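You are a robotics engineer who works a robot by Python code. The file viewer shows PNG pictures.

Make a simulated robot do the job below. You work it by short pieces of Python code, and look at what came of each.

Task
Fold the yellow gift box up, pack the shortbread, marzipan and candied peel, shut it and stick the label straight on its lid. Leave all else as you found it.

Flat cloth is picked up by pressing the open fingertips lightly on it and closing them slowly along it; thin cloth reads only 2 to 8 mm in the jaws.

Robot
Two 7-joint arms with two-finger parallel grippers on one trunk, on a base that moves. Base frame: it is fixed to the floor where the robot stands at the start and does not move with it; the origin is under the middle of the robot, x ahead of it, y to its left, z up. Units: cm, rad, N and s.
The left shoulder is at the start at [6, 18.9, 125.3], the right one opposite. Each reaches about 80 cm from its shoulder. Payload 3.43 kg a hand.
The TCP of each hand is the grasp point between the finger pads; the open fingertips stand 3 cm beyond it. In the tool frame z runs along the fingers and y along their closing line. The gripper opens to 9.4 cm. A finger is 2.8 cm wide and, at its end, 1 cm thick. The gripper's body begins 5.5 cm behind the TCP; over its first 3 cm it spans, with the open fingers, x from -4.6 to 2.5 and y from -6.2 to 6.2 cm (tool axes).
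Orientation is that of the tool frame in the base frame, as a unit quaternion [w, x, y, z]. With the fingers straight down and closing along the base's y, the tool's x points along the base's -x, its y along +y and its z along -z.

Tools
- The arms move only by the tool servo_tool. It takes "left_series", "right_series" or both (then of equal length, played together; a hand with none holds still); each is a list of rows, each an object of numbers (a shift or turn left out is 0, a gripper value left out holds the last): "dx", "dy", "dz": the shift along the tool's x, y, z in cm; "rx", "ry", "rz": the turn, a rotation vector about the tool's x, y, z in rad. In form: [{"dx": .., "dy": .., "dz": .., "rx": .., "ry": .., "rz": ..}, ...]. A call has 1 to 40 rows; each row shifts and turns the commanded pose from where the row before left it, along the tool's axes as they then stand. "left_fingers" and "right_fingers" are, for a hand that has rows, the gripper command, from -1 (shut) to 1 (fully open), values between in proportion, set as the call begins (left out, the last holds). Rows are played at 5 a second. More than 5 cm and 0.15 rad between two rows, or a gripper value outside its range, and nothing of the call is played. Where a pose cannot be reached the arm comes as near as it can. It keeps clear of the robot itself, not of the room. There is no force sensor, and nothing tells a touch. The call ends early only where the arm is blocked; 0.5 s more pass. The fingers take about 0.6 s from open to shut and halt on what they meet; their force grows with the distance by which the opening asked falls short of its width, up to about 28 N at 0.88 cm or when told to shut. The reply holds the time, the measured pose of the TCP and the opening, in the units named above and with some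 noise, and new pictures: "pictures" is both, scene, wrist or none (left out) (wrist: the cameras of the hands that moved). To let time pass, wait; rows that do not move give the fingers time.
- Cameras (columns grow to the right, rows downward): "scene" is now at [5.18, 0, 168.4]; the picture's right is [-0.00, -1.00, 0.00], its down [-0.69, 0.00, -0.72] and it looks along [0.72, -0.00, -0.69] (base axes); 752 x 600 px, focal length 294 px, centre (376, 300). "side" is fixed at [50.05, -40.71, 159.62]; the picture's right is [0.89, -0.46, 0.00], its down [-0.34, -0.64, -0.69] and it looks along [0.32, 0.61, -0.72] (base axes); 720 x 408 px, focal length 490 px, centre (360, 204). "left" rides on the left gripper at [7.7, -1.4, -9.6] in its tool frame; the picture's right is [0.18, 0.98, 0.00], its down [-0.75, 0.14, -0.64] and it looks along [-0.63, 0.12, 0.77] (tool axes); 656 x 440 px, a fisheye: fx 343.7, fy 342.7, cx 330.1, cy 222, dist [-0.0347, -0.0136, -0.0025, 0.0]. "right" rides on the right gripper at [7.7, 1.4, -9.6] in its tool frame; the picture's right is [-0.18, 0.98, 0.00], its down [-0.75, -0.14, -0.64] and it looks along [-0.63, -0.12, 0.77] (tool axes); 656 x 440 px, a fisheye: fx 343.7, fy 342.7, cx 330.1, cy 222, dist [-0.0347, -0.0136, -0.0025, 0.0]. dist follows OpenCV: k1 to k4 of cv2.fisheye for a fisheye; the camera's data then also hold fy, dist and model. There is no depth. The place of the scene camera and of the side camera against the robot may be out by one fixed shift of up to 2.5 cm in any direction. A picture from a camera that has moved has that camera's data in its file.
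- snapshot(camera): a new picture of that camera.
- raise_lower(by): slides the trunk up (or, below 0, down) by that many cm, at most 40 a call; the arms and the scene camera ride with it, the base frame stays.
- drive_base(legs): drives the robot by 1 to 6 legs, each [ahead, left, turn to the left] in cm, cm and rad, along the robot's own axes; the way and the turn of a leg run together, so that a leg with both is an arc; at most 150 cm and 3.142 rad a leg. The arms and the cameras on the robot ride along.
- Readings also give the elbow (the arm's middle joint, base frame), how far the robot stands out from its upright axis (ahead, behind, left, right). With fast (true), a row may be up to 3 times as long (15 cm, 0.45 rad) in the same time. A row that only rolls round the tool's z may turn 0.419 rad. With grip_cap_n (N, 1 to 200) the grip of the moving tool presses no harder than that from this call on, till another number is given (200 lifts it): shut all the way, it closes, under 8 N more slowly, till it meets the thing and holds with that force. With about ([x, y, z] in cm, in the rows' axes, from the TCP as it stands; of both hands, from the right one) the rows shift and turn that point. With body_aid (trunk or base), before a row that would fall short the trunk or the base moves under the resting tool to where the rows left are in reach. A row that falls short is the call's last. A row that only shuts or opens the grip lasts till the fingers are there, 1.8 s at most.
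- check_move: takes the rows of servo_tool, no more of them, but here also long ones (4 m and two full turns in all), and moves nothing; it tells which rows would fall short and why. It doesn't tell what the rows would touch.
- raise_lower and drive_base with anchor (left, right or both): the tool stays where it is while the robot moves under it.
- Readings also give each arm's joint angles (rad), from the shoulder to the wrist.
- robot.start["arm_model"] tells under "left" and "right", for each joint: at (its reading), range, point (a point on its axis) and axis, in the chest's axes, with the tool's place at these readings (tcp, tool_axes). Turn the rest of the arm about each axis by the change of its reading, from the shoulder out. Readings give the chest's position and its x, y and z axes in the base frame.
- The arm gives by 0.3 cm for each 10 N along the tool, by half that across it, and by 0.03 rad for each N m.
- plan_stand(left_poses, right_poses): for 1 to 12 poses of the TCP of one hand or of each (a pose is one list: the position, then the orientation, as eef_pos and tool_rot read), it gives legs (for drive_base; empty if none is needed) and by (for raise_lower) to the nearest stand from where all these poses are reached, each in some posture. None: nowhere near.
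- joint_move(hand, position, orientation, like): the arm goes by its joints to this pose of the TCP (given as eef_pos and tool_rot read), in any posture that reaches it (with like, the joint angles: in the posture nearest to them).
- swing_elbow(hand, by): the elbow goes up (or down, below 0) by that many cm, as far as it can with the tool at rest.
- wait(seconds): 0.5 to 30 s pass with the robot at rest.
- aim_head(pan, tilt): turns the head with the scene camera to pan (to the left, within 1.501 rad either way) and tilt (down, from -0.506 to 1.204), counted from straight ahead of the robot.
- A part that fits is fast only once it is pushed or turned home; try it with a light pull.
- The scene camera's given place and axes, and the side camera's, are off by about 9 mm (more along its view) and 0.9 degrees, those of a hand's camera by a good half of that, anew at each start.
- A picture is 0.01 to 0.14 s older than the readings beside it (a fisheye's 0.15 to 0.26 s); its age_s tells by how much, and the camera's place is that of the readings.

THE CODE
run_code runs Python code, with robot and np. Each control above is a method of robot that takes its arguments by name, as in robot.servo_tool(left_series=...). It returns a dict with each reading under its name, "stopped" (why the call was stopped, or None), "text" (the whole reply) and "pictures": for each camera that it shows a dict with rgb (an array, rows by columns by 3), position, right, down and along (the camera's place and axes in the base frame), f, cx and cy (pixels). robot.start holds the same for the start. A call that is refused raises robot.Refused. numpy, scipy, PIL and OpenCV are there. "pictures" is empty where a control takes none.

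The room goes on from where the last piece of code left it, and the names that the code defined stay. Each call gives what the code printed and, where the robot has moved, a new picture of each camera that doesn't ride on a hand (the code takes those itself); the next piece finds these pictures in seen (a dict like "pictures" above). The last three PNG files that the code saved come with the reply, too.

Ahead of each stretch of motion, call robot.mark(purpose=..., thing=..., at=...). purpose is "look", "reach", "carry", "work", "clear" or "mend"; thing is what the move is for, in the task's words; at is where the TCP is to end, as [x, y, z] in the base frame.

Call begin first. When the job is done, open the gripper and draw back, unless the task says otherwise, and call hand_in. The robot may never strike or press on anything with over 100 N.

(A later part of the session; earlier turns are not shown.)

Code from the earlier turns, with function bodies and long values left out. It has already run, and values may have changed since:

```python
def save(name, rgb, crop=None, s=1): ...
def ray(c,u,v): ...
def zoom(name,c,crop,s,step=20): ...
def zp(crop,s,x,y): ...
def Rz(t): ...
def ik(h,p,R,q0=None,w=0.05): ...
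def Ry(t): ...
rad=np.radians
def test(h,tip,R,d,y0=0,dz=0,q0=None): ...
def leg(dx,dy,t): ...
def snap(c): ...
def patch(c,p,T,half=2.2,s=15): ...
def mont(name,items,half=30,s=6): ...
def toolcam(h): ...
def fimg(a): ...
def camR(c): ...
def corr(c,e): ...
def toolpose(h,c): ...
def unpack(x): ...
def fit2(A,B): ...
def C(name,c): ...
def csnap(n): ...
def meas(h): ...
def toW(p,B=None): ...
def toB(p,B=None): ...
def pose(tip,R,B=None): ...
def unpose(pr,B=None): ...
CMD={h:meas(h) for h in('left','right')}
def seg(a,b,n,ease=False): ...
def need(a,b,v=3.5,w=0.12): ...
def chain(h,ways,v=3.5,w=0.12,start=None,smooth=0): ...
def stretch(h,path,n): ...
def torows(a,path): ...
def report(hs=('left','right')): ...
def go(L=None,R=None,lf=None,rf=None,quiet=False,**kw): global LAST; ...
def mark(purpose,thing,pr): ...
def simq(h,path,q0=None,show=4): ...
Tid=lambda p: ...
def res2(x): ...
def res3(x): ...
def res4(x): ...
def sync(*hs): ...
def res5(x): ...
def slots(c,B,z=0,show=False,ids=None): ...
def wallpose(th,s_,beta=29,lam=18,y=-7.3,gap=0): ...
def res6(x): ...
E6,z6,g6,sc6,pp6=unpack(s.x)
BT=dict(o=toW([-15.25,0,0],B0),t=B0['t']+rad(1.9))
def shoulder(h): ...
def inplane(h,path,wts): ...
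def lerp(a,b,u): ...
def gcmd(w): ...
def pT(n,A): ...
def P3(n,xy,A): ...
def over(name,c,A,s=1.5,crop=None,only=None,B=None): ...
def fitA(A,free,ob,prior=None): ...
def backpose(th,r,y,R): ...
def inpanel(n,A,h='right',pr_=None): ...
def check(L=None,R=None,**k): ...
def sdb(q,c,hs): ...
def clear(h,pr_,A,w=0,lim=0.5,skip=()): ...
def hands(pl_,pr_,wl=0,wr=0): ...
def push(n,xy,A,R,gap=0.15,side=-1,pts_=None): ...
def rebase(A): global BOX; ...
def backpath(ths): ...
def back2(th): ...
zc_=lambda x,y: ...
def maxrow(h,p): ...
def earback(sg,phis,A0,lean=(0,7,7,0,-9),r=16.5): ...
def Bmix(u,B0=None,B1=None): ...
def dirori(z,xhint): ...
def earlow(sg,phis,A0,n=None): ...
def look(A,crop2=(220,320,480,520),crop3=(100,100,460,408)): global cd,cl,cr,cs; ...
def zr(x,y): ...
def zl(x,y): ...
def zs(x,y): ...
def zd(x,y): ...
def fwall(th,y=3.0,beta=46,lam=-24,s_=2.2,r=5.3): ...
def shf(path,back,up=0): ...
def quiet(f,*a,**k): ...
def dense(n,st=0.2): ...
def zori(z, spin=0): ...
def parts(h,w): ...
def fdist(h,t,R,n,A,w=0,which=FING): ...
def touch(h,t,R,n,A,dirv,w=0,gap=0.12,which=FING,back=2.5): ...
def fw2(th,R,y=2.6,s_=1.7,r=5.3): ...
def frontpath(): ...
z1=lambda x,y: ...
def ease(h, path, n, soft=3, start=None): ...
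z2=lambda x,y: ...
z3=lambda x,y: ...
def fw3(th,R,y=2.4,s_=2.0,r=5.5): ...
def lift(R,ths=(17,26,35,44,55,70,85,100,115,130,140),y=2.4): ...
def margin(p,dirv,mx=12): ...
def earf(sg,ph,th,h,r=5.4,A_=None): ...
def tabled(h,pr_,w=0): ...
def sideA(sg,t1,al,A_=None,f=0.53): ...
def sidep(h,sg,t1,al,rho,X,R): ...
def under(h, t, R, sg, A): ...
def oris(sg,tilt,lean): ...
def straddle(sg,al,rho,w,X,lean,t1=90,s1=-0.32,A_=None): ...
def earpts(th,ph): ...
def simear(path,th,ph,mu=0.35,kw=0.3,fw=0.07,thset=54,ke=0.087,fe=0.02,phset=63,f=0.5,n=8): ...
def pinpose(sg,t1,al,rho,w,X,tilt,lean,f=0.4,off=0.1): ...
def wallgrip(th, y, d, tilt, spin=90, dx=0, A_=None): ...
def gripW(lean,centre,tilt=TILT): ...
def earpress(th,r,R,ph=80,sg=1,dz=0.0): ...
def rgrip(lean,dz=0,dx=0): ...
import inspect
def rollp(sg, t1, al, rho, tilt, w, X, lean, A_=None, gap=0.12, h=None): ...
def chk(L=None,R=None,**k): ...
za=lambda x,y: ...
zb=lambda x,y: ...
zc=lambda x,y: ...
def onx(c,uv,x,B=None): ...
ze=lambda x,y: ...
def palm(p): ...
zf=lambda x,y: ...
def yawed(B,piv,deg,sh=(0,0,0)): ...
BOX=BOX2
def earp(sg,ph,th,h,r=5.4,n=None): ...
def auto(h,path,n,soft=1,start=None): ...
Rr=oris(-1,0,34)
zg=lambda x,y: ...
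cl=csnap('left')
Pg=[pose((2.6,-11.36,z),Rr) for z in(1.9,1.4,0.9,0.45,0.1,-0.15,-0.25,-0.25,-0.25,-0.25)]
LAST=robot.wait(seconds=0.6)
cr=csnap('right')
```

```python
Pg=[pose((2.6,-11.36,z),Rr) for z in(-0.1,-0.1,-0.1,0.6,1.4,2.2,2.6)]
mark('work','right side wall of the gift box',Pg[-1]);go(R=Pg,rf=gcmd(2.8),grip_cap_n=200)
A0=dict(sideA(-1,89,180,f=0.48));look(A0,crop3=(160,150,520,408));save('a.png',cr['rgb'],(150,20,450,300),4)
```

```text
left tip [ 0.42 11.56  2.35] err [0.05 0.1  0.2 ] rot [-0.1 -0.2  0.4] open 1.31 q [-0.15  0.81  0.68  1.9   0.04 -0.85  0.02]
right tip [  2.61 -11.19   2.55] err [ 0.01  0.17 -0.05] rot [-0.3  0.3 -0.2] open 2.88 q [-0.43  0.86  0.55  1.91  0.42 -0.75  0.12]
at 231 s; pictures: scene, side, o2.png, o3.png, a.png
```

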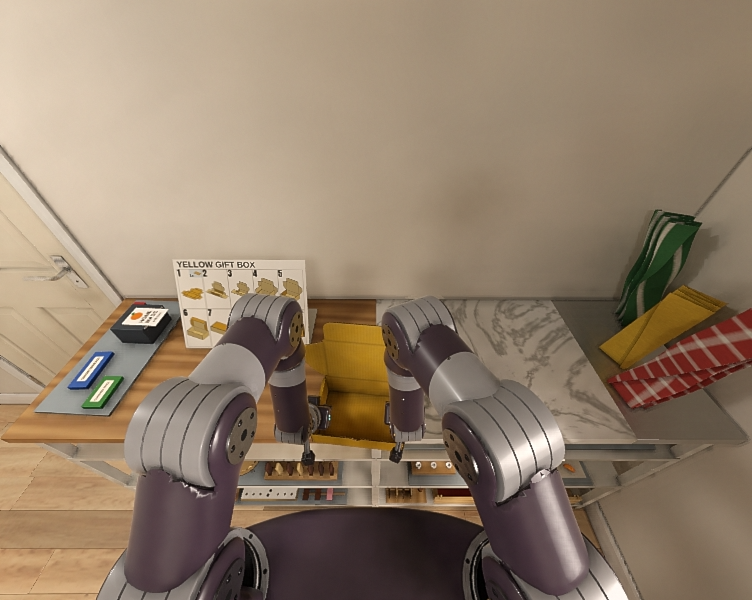

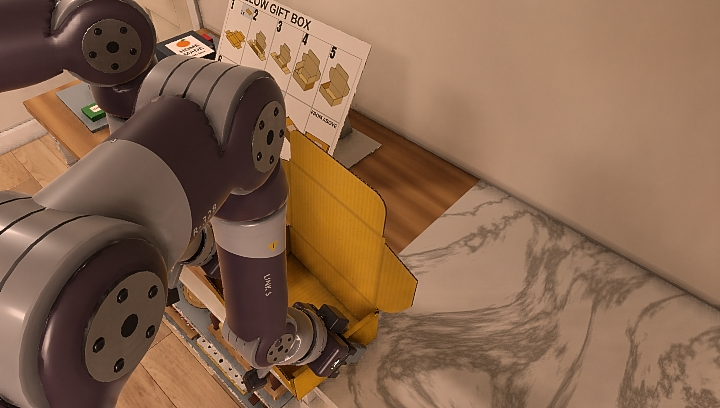

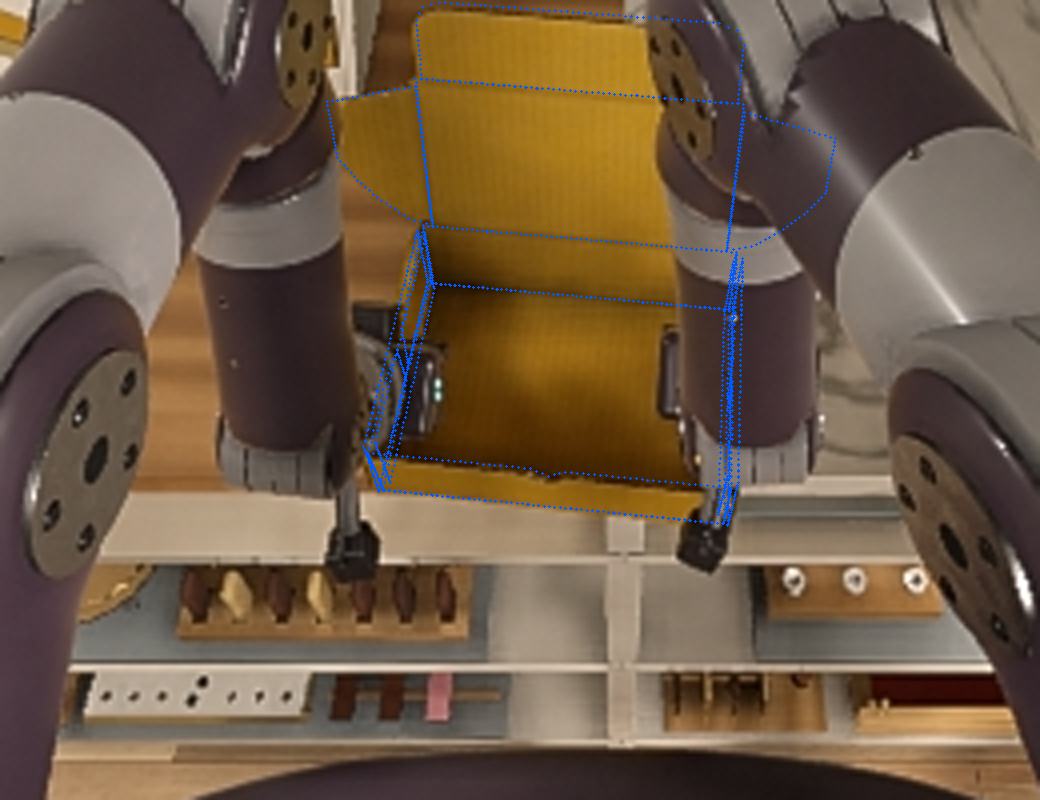

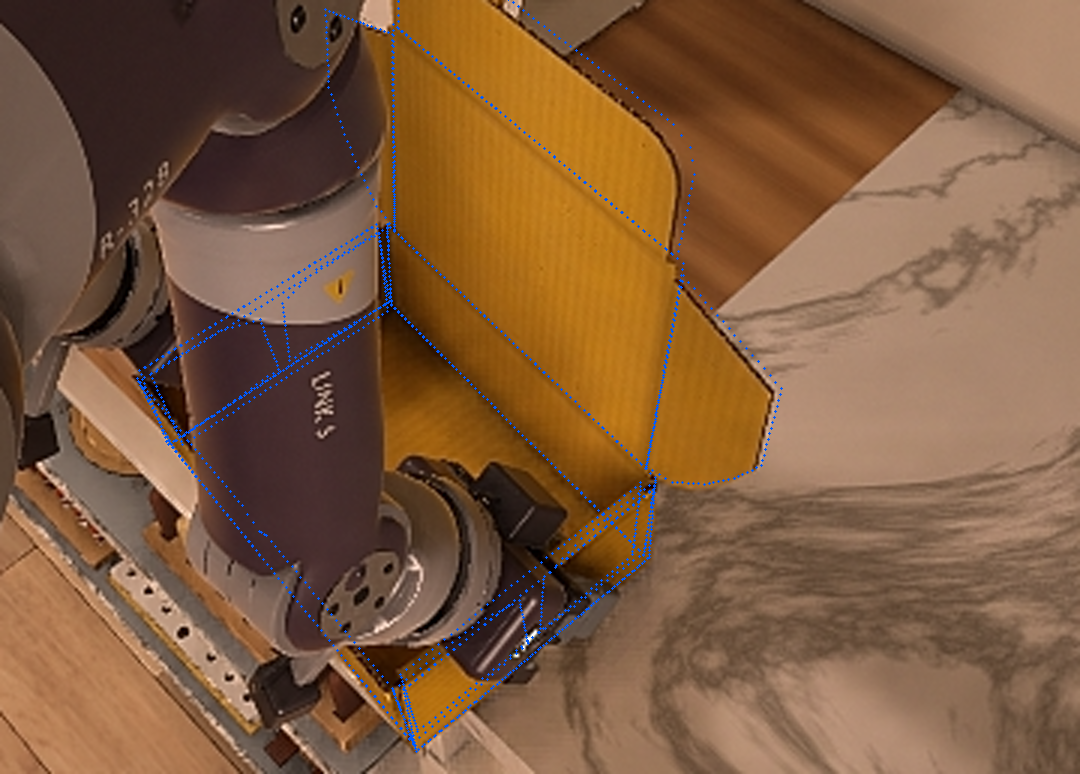

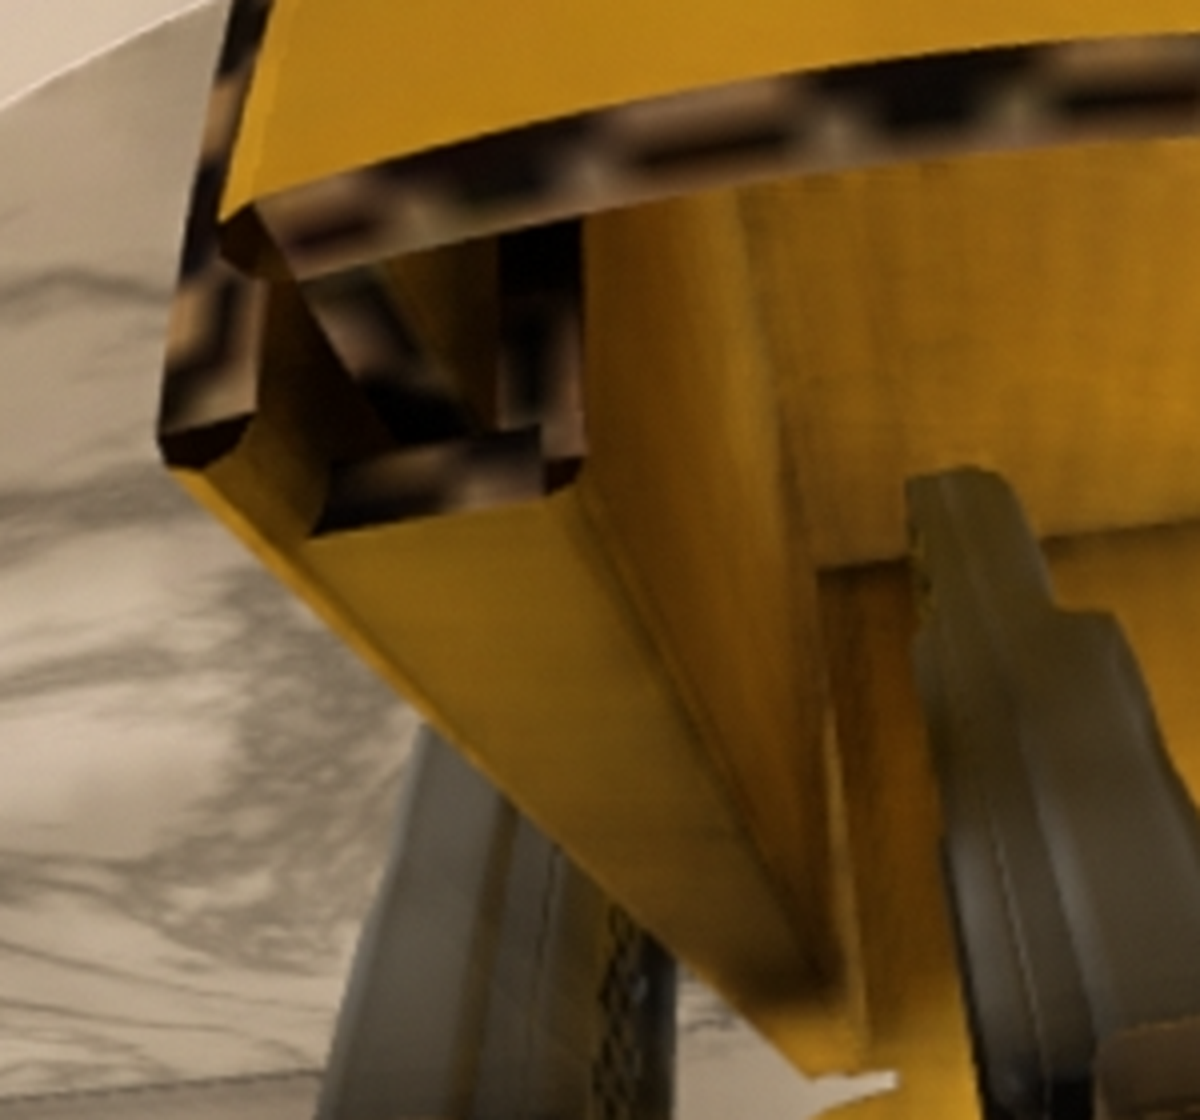

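```python
def avg(n,k=6):
    cc=[csnap(n) for i in range(k)];c=dict(cc[-1]);c['rgb']=np.mean([np.asarray(x['rgb']).astype(float) for x in cc],0);return c
cs=avg('scene');cd=avg('side');cl=avg('left')
zoom('a.png',cs,(20,280,200,430),6);zoom('b.png',cd,(20,10,260,150),5);zoom('c.png',cl,(400,240,656,440),4.5)
print('robot in T',toB([21.3,-16,0],BT),np.degrees(BT['t']),BT)
```

```text
robot in T [-36.34084281   0.57412826 -88.46      ] 19.484495886668455 {'o': array([55.75116907, -4.41969651, 88.46      ]), 't': np.float64(0.34006860631365643)}
at 231 s; pictures: a.png, b.png, c.png
```

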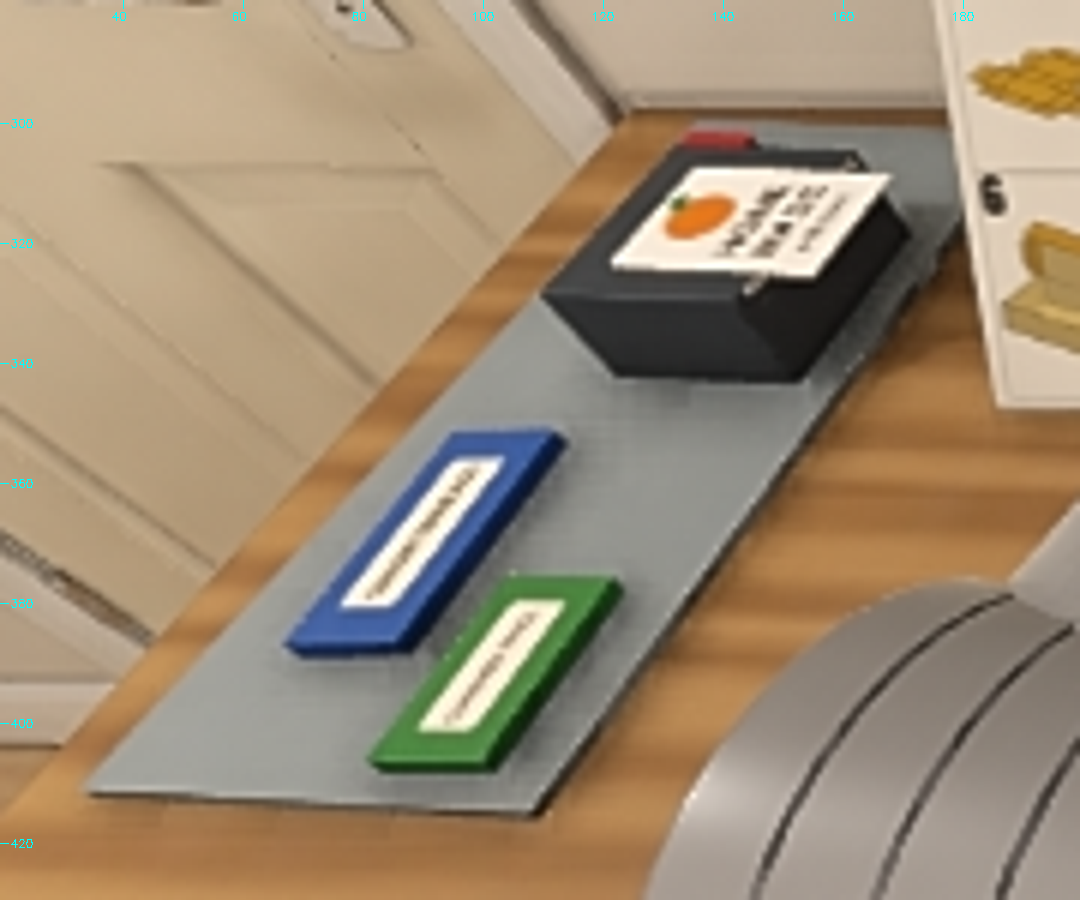

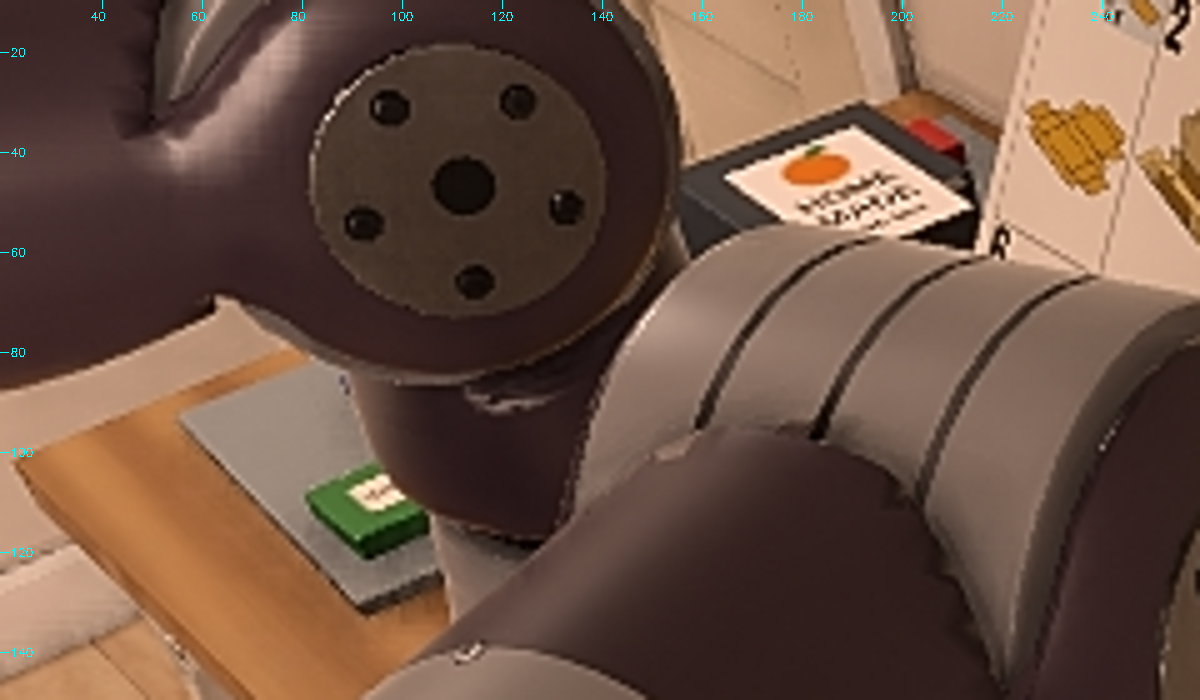

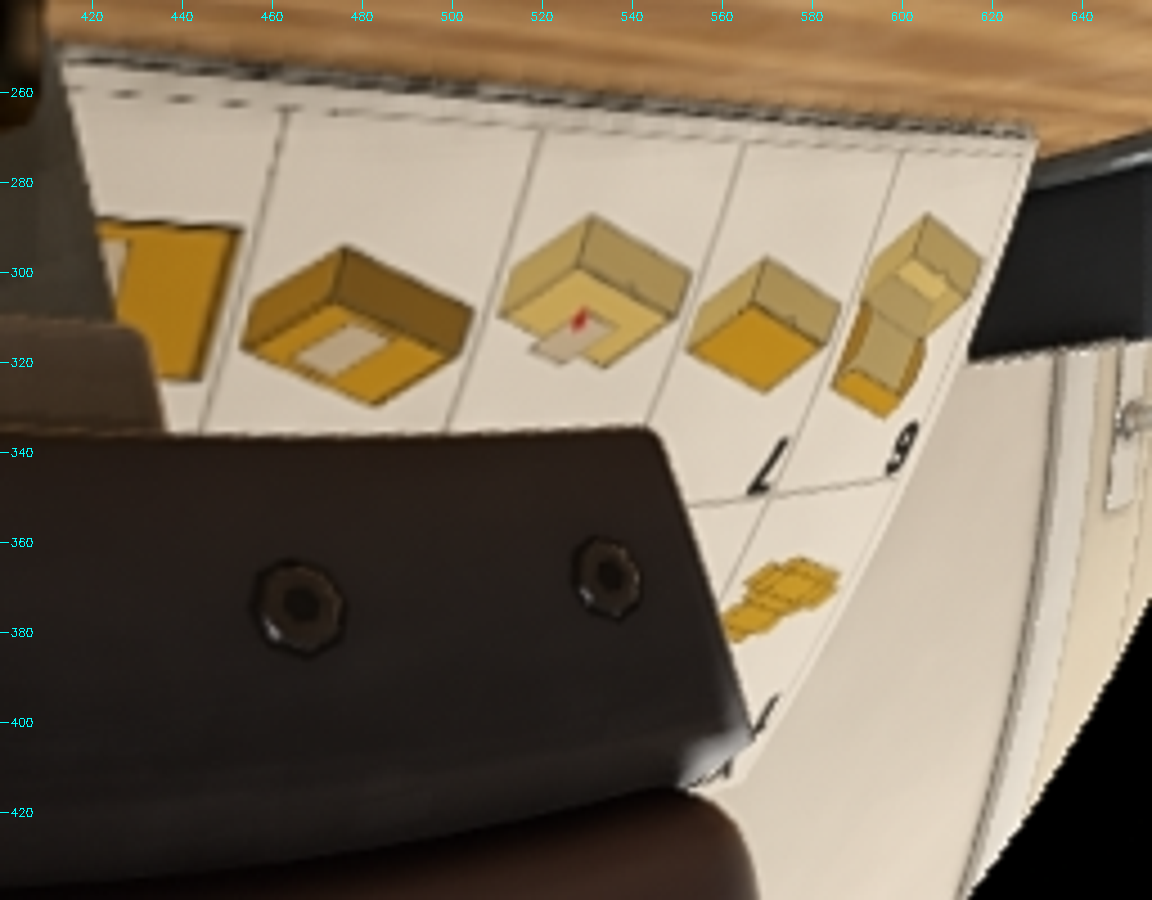

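```python
zA=lambda x,y: zp((20,280),6,x,y);zB=lambda x,y: zp((20,10),5,x,y);zC=lambda x,y: zp((400,240),4.5,x,y)
def TT(c,uv,z):
    o,d=ray(c,*uv);return toB(o+d*(88.46+z-o[2])/d[2],BT).round(1)
def TR(*obs):
    A_=np.zeros((3,3));b=np.zeros(3);rs=[]
    for c,uv in obs:
        o,d=ray(c,*uv);M=np.eye(3)-np.outer(d,d);A_+=M;b+=M@o;rs.append((M,o))
    p=np.linalg.solve(A_,b);return toB(p,BT).round(2),round(max(float(np.linalg.norm(M@(p-o))) for M,o in rs),2)
print('mat',[TT(cs,zA(*p),0.2) for p in[(88,790),(537,805),(700,122)]],TR((cs,zA(88,790)),(cd,zB(181,413))),TR((cs,zA(537,805)),(cd,zB(362,600))))
print('green',TR((cs,zA(370,760)),(cd,zB(306,497))),TR((cs,zA(488,760)),(cd,zB(363,540))))
print('label',TR((cs,zA(610,265)),(cd,zB(724,172))),TR((cs,zA(695,168)),(cd,zB(853,124))),TR((cs,zA(892,175)),(cd,zB(975,207))))
print('disp',TR((cs,zA(543,293)),(cd,zB(678,172))),TR((cs,zA(675,147)),(cd,zB(860,101))))
print('red',TR((cs,zA(692,132)),(cd,zB(922,117))),TR((cs,zA(754,135)),(cd,zB(963,143))))
print('card bl',TR((cs,zA(1000,408)),(cl,zC(1030,132))),TT(cs,zA(1000,408),-0.3))
print('card tl',TR((cs,(172.5,260)),(cl,zC(735,790))),'card tr',TR((cs,(304,260)),(cd,(370,44))),'br',TT(cs,(310,348),-0.3))
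print('wall',TT(cs,zA(700,110),-0.3))
```

```text
mat [array([ 7.2, 95.4,  0.2]), array([ 6.5, 74. ,  0.2]), array([53. , 93.6,  0.2])] (array([ 7.59, 96.04, -0.27]), 0.17) (array([ 6.54, 74.03,  0.15]), 0.01)
green (array([ 8.29, 82.51,  0.95]), 0.03) (array([ 8.4 , 77.02,  1.  ]), 0.07)
label (array([33.8 , 83.28,  7.55]), 0.01) (array([41.58, 83.33,  7.3 ]), 0.07) (array([41.14, 71.73,  7.12]), 0.17)
disp (array([33.  , 87.19,  6.3 ]), 0.12) (array([43.66, 85.91,  6.95]), 0.08)
red (array([50.28, 91.7 ,  1.64]), 0.19) (array([50.48, 88.07,  1.23]), 0.19)
card bl (array([30.03, 63.25, -0.  ]), 0.13) [30.1 63.5 -0.3]
card tl (array([44.23, 62.71, 26.21]), 0.27) card tr (array([44.89, 21.91, 25.81]), 0.16) br [30.2 21.3 -0.3]
wall [54.7 94.8 -0.3]
at 231 s; pictures: none, as the robot has not moved
```

```python
print({k:robot.start[k] for k in robot.start if 'stands' in k or 'travel' in k})
print([ (round(j['range'][0],2),round(j['range'][1],2)) for j in robot.start['arm_model']['left']['joints']] if 'joints' in robot.start['arm_model']['left'] else robot.start['arm_model']['left'])
def flapg(sg,lam,be,A_=None,w=5.0,s=10.6,ex=3,back=0,B=None):
    n='flapL' if sg>0 else 'flapR';A=dict(A_ or A0);A['lid']=180-lam-A['back'];A['flapL']=A['flapR']=be
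    Rp,tp=pT(n,A);z=-Rp[:,0];x=sg*Rp[:,1];R=np.c_[x,np.cross(z,x),z]@Ry(rad(-ex))
    t=P3(n,(14.65+s,sg*(10.6+w)),A)-0.1*Rp[:,2]-back*R[:,2]
    return pose(t,R,B),A
BOXs=BOX
for D in(47,51):
    BOX=dict(o=toW([-36.34+D,-2,0],BT),t=BT['t']);print('D',D)
    for h,sg in(('left',1),('right',-1)):
        ks=[flapg(sg,97,0,back=8)[0]]+[flapg(sg,l,b)[0] for l,b in[(97,0),(95,45),(90,96),(65,96),(40,96)]]
        p=chain(h,ks,v=4,w=0.14)
        print([unpose(k)[0].round(1) for k in ks[1::2]],unpose(ks[-1])[1][:,2].round(2))
        simq(h,p,show=6)
        if h=='left': PLv=ks
        else: PRv=ks
    check(L=chain('left',[k+(6,) for k in PLv]),R=chain('right',[k+(6,) for k in PRv]))
    print([clear('left',*flapg(1,l,b),1.0,0.8,skip=('flapL',)) for l,b in[(97,0),(95,45),(90,96),(65,96),(40,96)]])
BOX=BOXs
```

```text
.91  1.44] 0.64 0.21 dq 0.13 wrist [ 56. -23.   0.]
16 [ 0.07  1.04 -0.21  1.51 -2.83 -0.87  1.57] 0.62 0.2 dq 0.13 wrist [ 55. -22.   0.]
17 [ 0.06  1.01 -0.21  1.56 -2.83 -0.83  1.69] 0.6 0.19 dq 0.13 wrist [ 54. -22.   0.]
18 [ 0.05  0.99 -0.21  1.61 -2.83 -0.79  1.82] 0.59 0.18 dq 0.13 wrist [ 54. -21.   0.]
19 [ 0.05  0.96 -0.21  1.66 -2.83 -0.75  1.95] 0.59 0.18 dq 0.13 wrist [ 53. -21.   1.]
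20 [ 0.04  0.94 -0.21  1.71 -2.83 -0.71  2.08] 0.58 0.18 dq 0.13 wrist [ 52. -21.   1.]
21 [ 0.02  0.93 -0.21  1.75 -2.83 -0.68  2.22] 0.56 0.17 dq 0.14 wrist [ 51. -20.   1.]
22 [ 0.01  0.91 -0.21  1.78 -2.83 -0.64  2.36] 0.54 0.16 dq 0.14 wrist [ 51. -19.   1.]
23 [-0.01  0.9  -0.21  1.81 -2.83 -0.61  2.49] 0.54 0.16 dq 0.14 wrist [ 50. -19.   1.]
24 [-0.03  0.88 -0.21  1.85 -2.83 -0.57  2.63] 0.54 0.15 dq 0.14 wrist [ 49. -18.   1.]
25 [-0.04  0.87 -0.21  1.88 -2.83 -0.54  2.77] 0.55 0.15 dq 0.14 wrist [ 49. -17.   1.]
26 [-0.06  0.86 -0.21  1.91 -2.83 -0.51  2.91] 0.56 0.16 dq 0.14 wrist [ 48. -16.   0.]
27 [-0.06  0.85 -0.21  1.93 -2.83 -0.48  2.97] 0.89 0.17 dq 0.07 wrist [ 47. -16.   0.]
28 [-0.1   0.82 -0.21  2.08 -2.79 -0.26  2.97] 0.64 0.12 dq 0.22 wrist [ 44. -15.  -1.]
29 [-0.14  0.8  -0.21  2.21 -2.74 -0.05  2.97] 0.38 0.07 dq 0.21 wrist [ 41. -14.  -2.]
31 [-0.22  0.24  0.81  1.82 -2.67  0.23  2.97] 0.0 0.0 dq 1.00 wrist [ 35. -12.  -5.]
32 [-0.24 -0.05  1.32  1.55 -2.66  0.29  2.97] 0.0 0.0 dq 0.51 wrist [ 32. -12.  -7.]
34 [-0.34 -0.13  1.63  1.41 -2.57  0.58  2.97] 0.53 0.08 dq 0.19 wrist [ 28. -11. -12.]
35 [-0.41 -0.03  1.63  1.4  -2.52  0.74  2.97] 1.04 0.14 dq 0.17 wrist [ 27. -10. -14.]
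left hand would fall short: row 5, 6, 7, 8, 9, 10, 11, 12, 13, 14, 15, 16, 17, 18, 19, 20, 21, 22, 23, 24, 25, 26, 27, 28, 29, 30, 31, 35, 36 (row 5: joint 5 at its end (1 is at the shoulder); short by 3.7 cm and 0.209 rad; another posture of the arm reaches the last pose; with body_aid the robot looks for a place from which the rows are in reach)
right hand would fall short: row 6, 7, 8, 9, 10, 11, 12, 13, 14, 34, 35, 36 (row 6: joint 6 at its end (1 is at the shoulder); short by 4.6 cm and 0.262 rad; another posture of the arm reaches the last pose; with body_aid the robot looks for a place from which the rows are in reach)
[[], [], ['blk/tuck 0.8'], ['blk/tuck 0.8'], ['blk/tuck 0.8']]
D 51
[array([ 9.6, 15.6, 17.4]), array([ 3.2, 10.2, 17.5]), array([-3.1, 10.2,  9.9])] [ 0.8   0.01 -0.6 ]
4 [-0.02  0.88 -0.07  2.   -1.68 -0.19  1.  ] 0.0 0.0 dq 0.86 wrist [44. 18. -6.]
5 [-0.01  0.91 -0.15  1.93 -2.42 -0.29  1.63] 0.0 0.0 dq 0.74 wrist [47. 18. -4.]
8 [-0.    0.99 -0.22  1.52 -2.83 -0.8   1.73] 0.22 0.07 dq 0.16 wrist [55. 19.  2.]
9 [ 0.01  1.03 -0.22  1.36 -2.83 -0.97  1.64] 0.37 0.13 dq 0.17 wrist [58. 19.  4.]
10 [ 0.01  1.09 -0.21  1.16 -2.83 -1.15  1.56] 0.49 0.19 dq 0.20 wrist [60. 20.  6.]
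11 [ 0.02  1.22 -0.22  0.82 -2.83 -1.42  1.51] 0.44 0.26 dq 0.34 wrist [63. 20.  8.]
12 [ 0.01  1.21 -0.22  1.   -2.83 -1.24  1.47] 0.61 0.25 dq 0.18 wrist [62. 19.  4.]
13 [ 0.    1.24 -0.21  1.08 -2.83 -1.12  1.45] 0.69 0.23 dq 0.12 wrist [61. 19.  0.]
14 [-0.01  1.2  -0.21  1.16 -2.83 -1.06  1.57] 0.67 0.22 dq 0.12 wrist [60. 19.  0.]
15 [-0.01  1.16 -0.21  1.23 -2.83 -1.01  1.69] 0.65 0.22 dq 0.12 wrist [59. 18.  0.]
16 [-0.02  1.13 -0.21  1.3  -2.83 -0.97  1.82] 0.64 0.21 dq 0.13 wrist [59. 18.  0.]
17 [-0.03  1.1  -0.21  1.37 -2.83 -0.92  1.95] 0.63 0.2 dq 0.13 wrist [58. 17.  0.]
18 [-0.04  1.07 -0.21  1.43 -2.83 -0.88  2.07] 0.63 0.2 dq 0.13 wrist [57. 17.  0.]
19 [-0.05  1.05 -0.21  1.48 -2.83 -0.83  2.2 ] 0.63 0.2 dq 0.13 wrist [56. 17.  1.]
20 [-0.06  1.03 -0.21  1.52 -2.83 -0.8   2.34] 0.62 0.19 dq 0.13 wrist [55. 16.  1.]
21 [-0.07  1.01 -0.21  1.56 -2.83 -0.76  2.47] 0.61 0.19 dq 0.13 wrist [55. 15.  1.]
22 [-0.09  1.   -0.21  1.59 -2.83 -0.72  2.61] 0.61 0.19 dq 0.13 wrist [54. 15.  0.]
23 [-0.11  0.98 -0.21  1.63 -2.83 -0.69  2.74] 0.62 0.19 dq 0.14 wrist [53. 14.  0.]
24 [-0.12  0.97 -0.21  1.66 -2.83 -0.65  2.88] 0.64 0.19 dq 0.14 wrist [53. 13.  0.]
25 [-0.13  0.96 -0.21  1.69 -2.83 -0.62  2.97] 0.79 0.19 dq 0.10 wrist [52. 13.  0.]
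26 [-0.13  0.93 -0.21  1.76 -2.77 -0.53  2.97] 1.36 0.24 dq 0.08 wrist [51. 13. -0.]
27 [-0.16  0.89 -0.21  1.92 -2.72 -0.32  2.97] 1.08 0.19 dq 0.22 wrist [47. 12. -1.]
28 [-0.21  0.87 -0.21  2.04 -2.67 -0.11  2.97] 0.8 0.14 dq 0.21 wrist [44. 11. -2.]
29 [-0.3   0.87 -0.21  2.09 -1.31  0.12  1.7 ] 0.0 0.0 dq 1.36 wrist [42.  8. -3.]
30 [-0.33  0.3   0.86  1.55 -1.79  0.16  2.2 ] 0.0 0.0 dq 1.07 wrist [39.  8. -5.]
34 [-0.49  0.09  1.63  1.17 -2.44  0.7   2.97] 0.43 0.06 dq 0.17 wrist [ 30.   6. -15.]
[array([  9.6, -15.6,  17.4]), array([  3.2, -10.2,  17.5]), array([ -3.1, -10.2,   9.9])] [ 0.8  -0.01 -0.6 ]
4 [-0.09  0.84  0.01  2.02 -0.89 -0.14  0.42] 0.0 0.0 dq 0.63 wrist [ 42. -16.  -7.]
5 [-0.05  0.91 -0.16  2.   -2.16 -0.17  1.55] 0.0 0.0 dq 1.28 wrist [ 45. -17.  -5.]
8 [ 0.02  0.96 -0.21  1.64 -2.83 -0.67  1.81] 0.12 0.03 dq 0.17 wrist [ 53. -20.   1.]
9 [ 0.04  0.99 -0.21  1.5  -2.83 -0.83  1.69] 0.27 0.09 dq 0.16 wrist [ 55. -21.   3.]
10 [ 0.07  1.03 -0.21  1.34 -2.83 -0.99  1.58] 0.41 0.15 dq 0.16 wrist [ 58. -22.   5.]
11 [ 0.08  1.09 -0.21  1.15 -2.83 -1.17  1.49] 0.51 0.21 dq 0.20 wrist [ 60. -24.   6.]
12 [ 0.1   1.22 -0.21  0.82 -2.83 -1.42  1.42] 0.45 0.27 dq 0.32 wrist [ 63. -25.   8.]
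13 [ 0.09  1.2  -0.21  1.   -2.83 -1.24  1.38] 0.64 0.26 dq 0.18 wrist [ 62. -24.   4.]
14 [ 0.08  1.23 -0.21  1.09 -2.83 -1.11  1.35] 0.72 0.24 dq 0.13 wrist [ 61. -24.  -0.]
15 [ 0.08  1.19 -0.21  1.17 -2.83 -1.06  1.48] 0.7 0.23 dq 0.12 wrist [ 60. -23.   0.]
16 [ 0.07  1.16 -0.21  1.24 -2.83 -1.01  1.6 ] 0.68 0.22 dq 0.12 wrist [ 59. -23.   0.]
17 [ 0.07  1.12 -0.21  1.31 -2.83 -0.96  1.72] 0.66 0.22 dq 0.12 wrist [ 58. -22.   0.]
18 [ 0.06  1.09 -0.21  1.38 -2.83 -0.91  1.85] 0.65 0.21 dq 0.13 wrist [ 57. -22.   0.]
19 [ 0.05  1.07 -0.21  1.44 -2.83 -0.87  1.98] 0.64 0.21 dq 0.13 wrist [ 57. -22.   0.]
20 [ 0.05  1.04 -0.21  1.5  -2.83 -0.83  2.1 ] 0.64 0.2 dq 0.13 wrist [ 56. -21.   1.]
21 [ 0.03  1.02 -0.21  1.54 -2.83 -0.79  2.24] 0.62 0.19 dq 0.13 wrist [ 55. -20.   1.]
22 [ 0.02  1.   -0.21  1.57 -2.83 -0.75  2.37] 0.61 0.19 dq 0.13 wrist [ 54. -20.   1.]
23 [ 0.    0.99 -0.21  1.61 -2.83 -0.72  2.5 ] 0.6 0.18 dq 0.13 wrist [ 54. -19.   0.]
24 [-0.01  0.97 -0.21  1.65 -2.83 -0.68  2.64] 0.6 0.18 dq 0.13 wrist [ 53. -18.   0.]
25 [-0.03  0.96 -0.21  1.68 -2.83 -0.64  2.77] 0.61 0.18 dq 0.14 wrist [ 52. -18.   0.]
26 [-0.04  0.94 -0.21  1.72 -2.83 -0.61  2.91] 0.63 0.18 dq 0.14 wrist [ 52. -17.   0.]
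27 [-0.05  0.93 -0.21  1.75 -2.83 -0.57  2.97] 0.94 0.2 dq 0.06 wrist [ 51. -17.   0.]
28 [-0.07  0.89 -0.21  1.91 -2.82 -0.36  2.97] 0.76 0.15 dq 0.21 wrist [ 48. -16.  -1.]
29 [-0.11  0.86 -0.21  2.04 -2.77 -0.15  2.97] 0.51 0.1 dq 0.22 wrist [ 45. -15.  -2.]
30 [-0.17  0.85 -0.21  2.13 -1.72  0.07  1.98] 0.0 0.0 dq 1.05 wrist [ 42. -12.  -3.]
31 [-0.19  0.52  0.43  1.9  -2.69  0.21  2.97] 0.0 0.0 dq 0.99 wrist [ 39. -12.  -5.]
32 [-0.21  0.16  1.11  1.53 -2.68  0.27  2.97] 0.0 0.0 dq 0.68 wrist [ 36. -12.  -7.]
34 [-0.28 -0.04  1.63  1.24 -2.63  0.51  2.97] 0.29 0.05 dq 0.17 wrist [ 32. -12. -12.]
35 [-0.34  0.05  1.63  1.24 -2.59  0.69  2.97] 0.69 0.11 dq 0.18 wrist [ 30. -10. -15.]
left hand would fall short: row 5, 6, 7, 8, 9, 10, 11, 12, 13, 14, 15, 16, 17, 18, 19, 20, 21, 22, 23, 24, 25, 26, 27, 28, 29, 30, 31, 32, 33, 34, 35, 36 (row 5: joint 3, 5 at its end (1 is at the shoulder); short by 3.7 cm and 0.209 rad; another posture of the arm reaches the last pose; with body_aid the robot looks for a place from which the rows are in reach)
right hand would fall short: row 5, 6, 7, 8, 9, 10, 11, 12, 13, 14, 15, 16, 17, 18, 35, 36 (row 5: joint 6 at its end (1 is at the shoulder); short by 1.4 cm and 0.07 rad; another posture of the arm reaches the last pose; with body_aid the robot looks for a place from which the rows are in reach)
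[[], [], ['blk/tuck 0.8'], ['blk/tuck 0.8'], ['blk/tuck 0.8']]
at 231 s; pictures: scene, side
```

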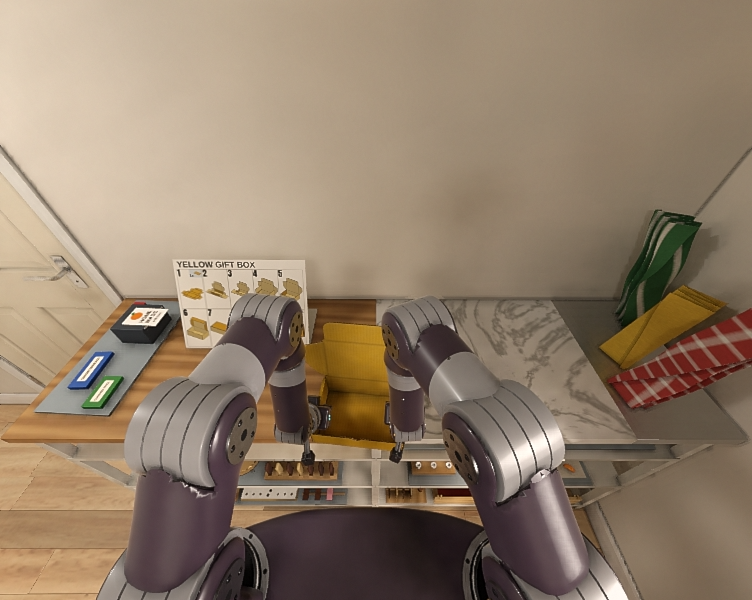

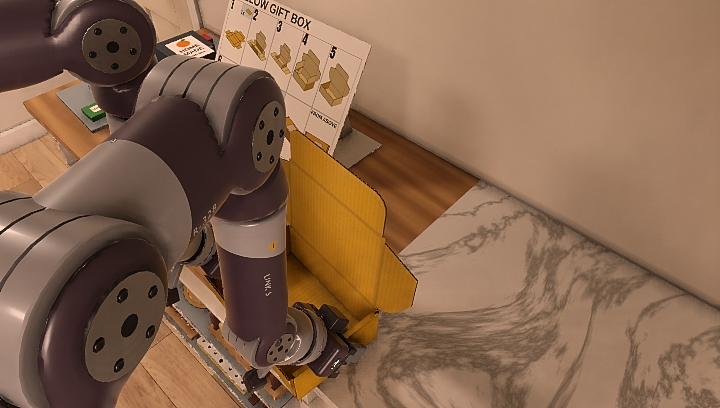

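```python
def simq2(h,path,q0=None):
    q=np.array(LAST[h+'_joint angles'] if q0 is None else q0);Rc=np.array(LAST['chest axes']).T;pc=np.array(LAST['chest position']);Q=[];E=0;dq=0
    for p,R in path:
        q2,e,er=ik(h,Rc.T@(p-pc),Rc.T@R,q);dq=max(dq,abs(q2-q).max());q=q2;Q.append(q);E=max(E,e,er*10)
    return np.array(Q),round(E,2),round(dq,2)
def flapg(sg,lam,be,A_=None,w=4.0,s=10.0,ex=35,back=0,B=None):
    n='flapL' if sg>0 else 'flapR';A=dict(A_ or A0);A['lid']=180-lam-A['back'];A['flapL']=A['flapR']=be
    Rp,tp=pT(n,A);z=-Rp[:,0];x=sg*Rp[:,1];R=np.c_[x,np.cross(z,x),z]@Ry(rad(-ex))
    t=P3(n,(14.65+s,sg*(10.6+w)),A)-0.1*Rp[:,2]-back*R[:,2]
    return pose(t,R,B),A
for D,up,ex in((47,0,45),(47,10,35),(50,10,38),(44,10,35)):
    BOX=dict(o=toW([-36.34+D,-2,-up],BT),t=BT['t']);print('D',D,up,ex);PP={}
    for h,sg in(('left',1),('right',-1)):
        ks=[pose((-2,sg*18,14),oris(sg,30,25)),flapg(sg,97,0,ex=ex,back=6)[0]]+[flapg(sg,l,b,ex=e)[0] for l,b,e in[(97,0,ex),(96,45,ex),(92,91,ex),(68,91,ex-15),(45,91,8)]]
        PP[h]=ks;Q,E,dq=simq2(h,chain(h,[k+(8,) for k in ks]));print(h,E,dq,[Q[i][3:].round(1) for i in(23,31,39,47,55)])
    check(L=chain('left',[k+(5,) for k in PP['left']]),R=chain('right',[k+(5,) for k in PP['right']]))
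    print([clear('left',*flapg(1,l,b,ex=e),1.0,0.8,skip=('flapL',)) for l,b,e in[(97,0,ex),(96,45,ex),(92,91,ex),(68,91,ex-15),(45,91,8)]],hands(PP['left'][-1],PP['right'][-1],1,1))
BOX=BOXs
```

```text
D 47 0 45
left 0.0 0.25 [array([ 1.2, -2.3, -1.3,  1. ]), array([ 1.9, -1.4, -0.6,  0.7]), array([ 2. ,  0.5, -0.6, -0.1]), array([ 2. ,  0.4, -1. ,  0. ]), array([ 2. ,  0.4, -1.1,  0.1])]
right 0.0 0.26 [array([ 1.1, -2.4, -1.4,  1. ]), array([ 1.9, -1.6, -0.6,  0.7]), array([ 2.1,  0.3, -0.6, -0.1]), array([ 2.1,  0.2, -1. ,  0.1]), array([ 2.1,  0.2, -1.2,  0.1])]
every row is in reach
[[], [], [], [], ['blk/tuck 0.8']] (10.3, 'body', 'body')
D 47 10 35
left 0.0 0.28 [array([ 1. , -2.5, -1.1,  1.1]), array([ 1.6, -1.5, -0.4,  0.8]), array([ 1.6,  0.5, -0.4, -0.2]), array([ 1.6,  0.4, -0.8,  0. ]), array([ 1.5,  0.4, -1.1,  0.1])]
right 0.0 0.25 [array([ 1. , -2.5, -1.2,  1. ]), array([ 1.7, -1.6, -0.5,  0.8]), array([ 1.6,  0.3, -0.4, -0.1]), array([ 1.7,  0.2, -0.8,  0. ]), array([ 1.6,  0.2, -1.2,  0.1])]
every row is in reach
[[], [], [], [], ['blk/tuck 0.8']] (10.3, 'body', 'body')
D 50 10 38
left 0.0 0.29 [array([ 0.7, -2.5, -1.3,  1.2]), array([ 1.5, -1.6, -0.5,  0.8]), array([ 1.5,  0.5, -0.4, -0.2]), array([ 1.5,  0.4, -0.8,  0. ]), array([ 1.5,  0.4, -1.1,  0.1])]
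right 0.12 0.54 [array([ 0.5, -2.5, -1.4,  1.2]), array([ 1.4, -1.8, -0.5,  0.9]), array([ 1.2,  0.4, -0.3, -0.2]), array([ 1.2,  0.3, -0.6, -0. ]), array([ 1.1,  0.2, -0.9,  0. ])]
every row is in reach
[[], [], [], [], ['blk/tuck 0.8']] (10.3, 'body', 'body')
D 44 10 35
left 0.0 0.24 [array([ 1.2, -2.4, -1. ,  1. ]), array([ 1.7, -1.3, -0.4,  0.6]), array([ 1.7,  0.4, -0.5, -0.1]), array([ 1.7,  0.4, -0.9,  0.1]), array([ 1.6,  0.5, -1.2,  0.2])]
right 0.0 0.24 [array([ 1.2, -2.5, -1.1,  0.9]), array([ 1.7, -1.5, -0.5,  0.6]), array([ 1.8,  0.2, -0.5, -0. ]), array([ 1.8,  0.2, -0.9,  0.1]), array([ 1.6,  0.3, -1.3,  0.1])]
every row is in reach
[[], [], [], [], ['blk/tuck 0.8']] (10.3, 'body', 'body')
at 231 s; pictures: scene, side
```

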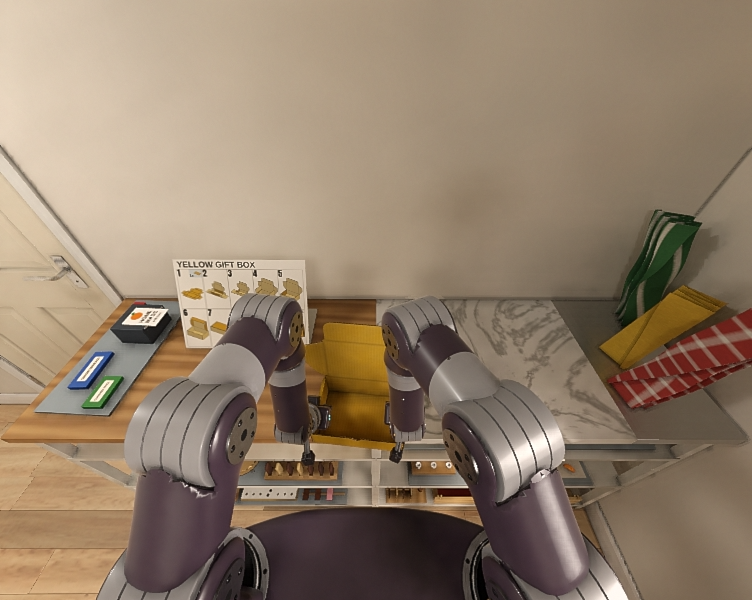

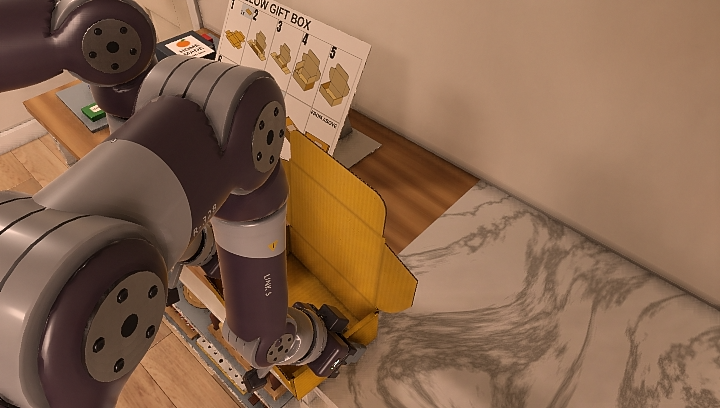

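```python
tLc,RLc=unpose(CMD['left']);tRc,RRc=unpose(CMD['right']);print(tLc,tRc)
tLc=tLc+[0,0,0.15];tRc=tRc+[0,0.05,0]
rb=np.array([21.3,-16.0,88.46]);hd=0.335
def Bat(D,lat,up,rb=rb,hd=hd): return dict(o=rb+Rz(hd)@[D,lat,up],t=hd)
def Bmix(B1,B2,f,dz=0): return dict(o=B1['o']*(1-f)+B2['o']*f+[0,0,dz],t=B1['t']*(1-f)+B2['t']*f)
B2=Bat(45.5,0,0)
steps=[(0,0),(0,0),(0,0.4),(0.03,1.1),(0.14,1.9),(0.32,2.5),(0.54,2.9),(0.76,3),(0.93,3),(1,3)]
Lp=[pose(tLc,RLc,Bmix(BOX,B2,f,dz)) for f,dz in steps];Rp2=[pose(tRc,RRc,Bmix(BOX,B2,f,dz)) for f,dz in steps]
chk(L=Lp,R=Rp2)
end=Lp[-1][0]+Rz(hd)@[5.05,52.4,-3]
robot.mark(purpose='carry',thing='yellow gift box',at=[round(float(x),1) for x in end])
go(L=Lp,R=Rp2,lf=-1,rf=-1,grip_cap_n=200,quiet=True)
print(LAST['left_opening'],LAST['right_opening'],LAST['stands out'])
BOX=Bmix(BOX,B2,1,3);report()
look(A0,crop3=(160,120,520,408))
```

```text
[ 0.37451247 11.45530151  2.15      ] [  2.6  -11.36   2.6 ]
every row is in reach
1.31 1.33 [49.2, 26.2, 26.9, 26.9]
left tip [ 0.26 11.64  2.33] err [-0.12  0.18  0.03] rot [ 0.4 -0.2  0.4] open 1.31 q [-0.27  0.74  0.6   1.91  0.23 -0.7   0.03]
right tip [  2.62 -11.3    2.46] err [ 0.02  0.01 -0.14] rot [-0.2  0.2 -0.3] open 1.33 q [-0.26  0.8   0.49  1.9   0.26 -0.63  0.01]
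Traceback (most recent call last):
  File "code188", line 15, in <module>
    look(A0,crop3=(160,120,520,408))
    ~~~~^^^^^^^^^^^^^^^^^^^^^^^^^^^^
  File "code87", line 10, in look
    cl=csnap('left');cr=csnap('right');cs=csnap('scene');cd=csnap('side')
  File "code13", line 3, in csnap
    def csnap(n): return C(n,snap(n))
                         ~^^^^^^^^^^^
  File "code13", line 2, in C
    def C(name,c): return corr(c,E[name])
                                 ~^^^^^^
IndexError: invalid index to scalar variable.
at 234 s; pictures: scene, side
```

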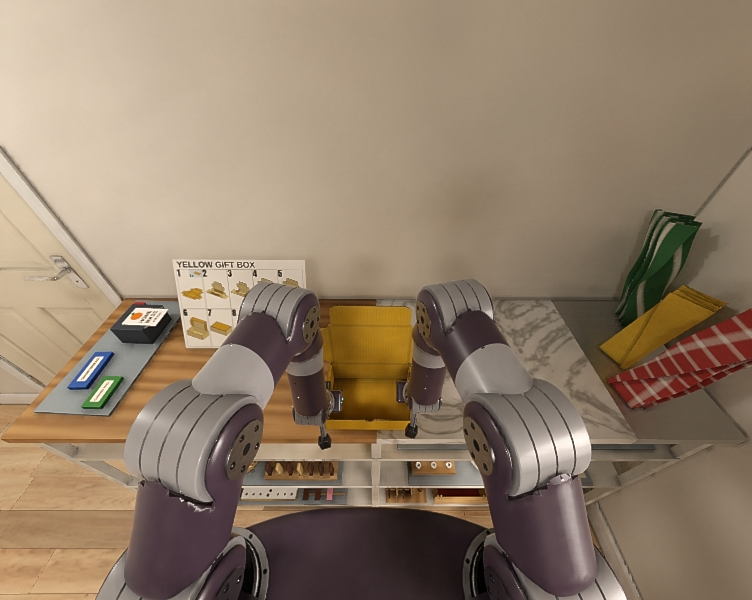

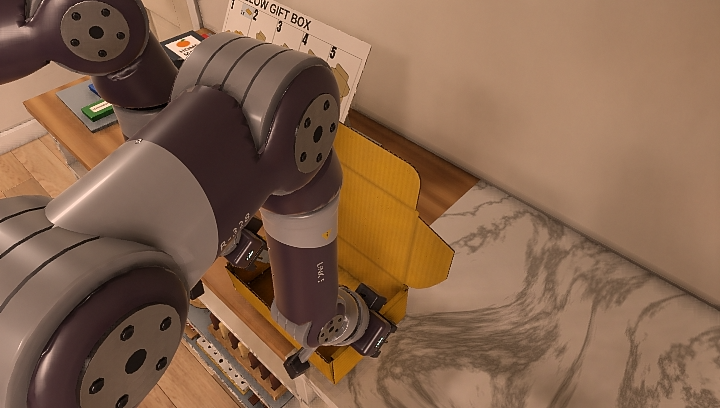

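```python
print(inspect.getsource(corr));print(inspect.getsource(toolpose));print([k for k in cl.keys()])
for k,v in list(globals().items()):
    if isinstance(v,dict) and set(v.keys())&{'left','scene'} and k not in('seen',):
        print(k,{kk:(type(vv).__name__,np.shape(vv) if isinstance(vv,np.ndarray) else '') for kk,vv in v.items()})
    elif isinstance(v,np.ndarray) and v.ndim==1 and len(v)>=18 and len(v)<80: print('arr',k,v.shape)
    elif type(v).__name__=='OptimizeResult': print('opt',k,v.x.shape)
import linecache
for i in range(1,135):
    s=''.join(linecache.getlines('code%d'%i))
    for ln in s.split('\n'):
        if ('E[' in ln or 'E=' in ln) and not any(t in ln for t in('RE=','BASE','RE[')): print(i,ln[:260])
```

```text
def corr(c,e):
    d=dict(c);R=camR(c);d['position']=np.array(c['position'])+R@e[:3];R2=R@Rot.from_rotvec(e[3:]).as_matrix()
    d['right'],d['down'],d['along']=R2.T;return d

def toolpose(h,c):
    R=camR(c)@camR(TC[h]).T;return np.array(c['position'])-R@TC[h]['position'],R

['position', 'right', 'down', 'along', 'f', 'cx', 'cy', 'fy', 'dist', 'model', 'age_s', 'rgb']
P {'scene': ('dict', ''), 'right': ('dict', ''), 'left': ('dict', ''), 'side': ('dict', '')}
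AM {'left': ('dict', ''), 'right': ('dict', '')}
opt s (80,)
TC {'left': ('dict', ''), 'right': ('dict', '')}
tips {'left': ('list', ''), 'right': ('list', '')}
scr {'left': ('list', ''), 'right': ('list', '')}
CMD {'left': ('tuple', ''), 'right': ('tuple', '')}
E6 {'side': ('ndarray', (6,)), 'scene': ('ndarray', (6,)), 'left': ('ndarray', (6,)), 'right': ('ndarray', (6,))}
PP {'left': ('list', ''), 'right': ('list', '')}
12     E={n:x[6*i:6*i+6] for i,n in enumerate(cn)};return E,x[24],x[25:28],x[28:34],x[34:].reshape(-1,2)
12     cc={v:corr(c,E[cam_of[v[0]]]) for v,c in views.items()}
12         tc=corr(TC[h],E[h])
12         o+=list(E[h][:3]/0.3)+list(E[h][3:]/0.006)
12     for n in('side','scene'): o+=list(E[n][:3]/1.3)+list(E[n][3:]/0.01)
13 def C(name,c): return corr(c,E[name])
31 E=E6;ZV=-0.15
at 234 s; pictures: none, as the robot has not moved
```

```python
E=E6;print({k:v.round(3) for k,v in E.items()})
mB=(meas('left'),meas('right'))
robot.mark(purpose='carry',thing='yellow gift box',at=[round(float(x),1) for x in end])
LAST=robot.drive_base(legs=[[5.05,52.4,0.0]]);print(LAST['text'])
x_,y_,hd2=LAST['robot x, y, heading'];rb2=np.array([x_,y_,88.46]);print('robot in T',toB(rb2,BT).round(1),np.degrees(hd2-BT['t']))
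def rode(p): return (rb2+Rz(hd2-hd)@(p[0]-rb),Rz(hd2-hd)@p[1])
CMD['left']=rode(CMD['left']);CMD['right']=rode(CMD['right']);BOX=Bat(45.5,0,3,rb2,hd2);report()
cs=avg('scene');zoom('a.png',cs,(150,240,330,440),5.5)
```

```text
{'side': array([ 6.900e-01,  1.197e+00, -6.170e-01, -1.000e-03,  1.000e-03,
        0.000e+00]), 'scene': array([ 0.66 ,  1.73 ,  0.696,  0.009,  0.006, -0.011]), 'left': array([ 0.073, -0.227,  1.061, -0.003, -0.006,  0.006]), 'right': array([-0.498,  0.108,  0.837,  0.007,  0.002,  0.005])}
clock: 237.1
left_eef_pos: [47.05, 60.33, 95.98]
left_tool_rot: [0.288, -0.151, 0.944, 0.05]
left_opening: 1.31
left_joint angles: [-0.267, 0.738, 0.6, 1.911, 0.23, -0.7, 0.035]
left_elbow: [35.5, 56.38, 140.28]
right_eef_pos: [56.54, 39.4, 96.2]
right_tool_rot: [0.286, -0.154, 0.945, 0.044]
right_opening: 1.33
right_joint angles: [-0.262, 0.794, 0.487, 1.902, 0.262, -0.628, 0.009]
right_elbow: [43.63, 34.59, 140.69]
trunk travel left (down, up): [-85.6, 13.4]
robot x, y, heading: [8.98, 35.07, 0.328]
stands out: [49.2, 26.2, 26.8, 27.1]
chest position: [9.26, 35.15, 128.33]
chest axes: [[0.946, 0.3241, -0.0019], [-0.3241, 0.946, 0.0014], [0.0023, -0.0007, 1.0]]
head pan, tilt: [-0.002, 0.764]
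robot in T [-30.9  52.8   0. ] -0.6914802063774512
left tip [ 0.25 11.78  2.16] err [-0.13  0.33 -0.14] rot [0.4 0.1 0.5] open 1.31 q [-0.27  0.74  0.6   1.91  0.23 -0.7   0.04]
right tip [  2.68 -11.23   2.48] err [ 0.08  0.08 -0.12] rot [-0.2  0.4 -0.3] open 1.33 q [-0.26  0.79  0.49  1.9   0.26 -0.63  0.01]
at 237 s; pictures: scene, side, a.png
```

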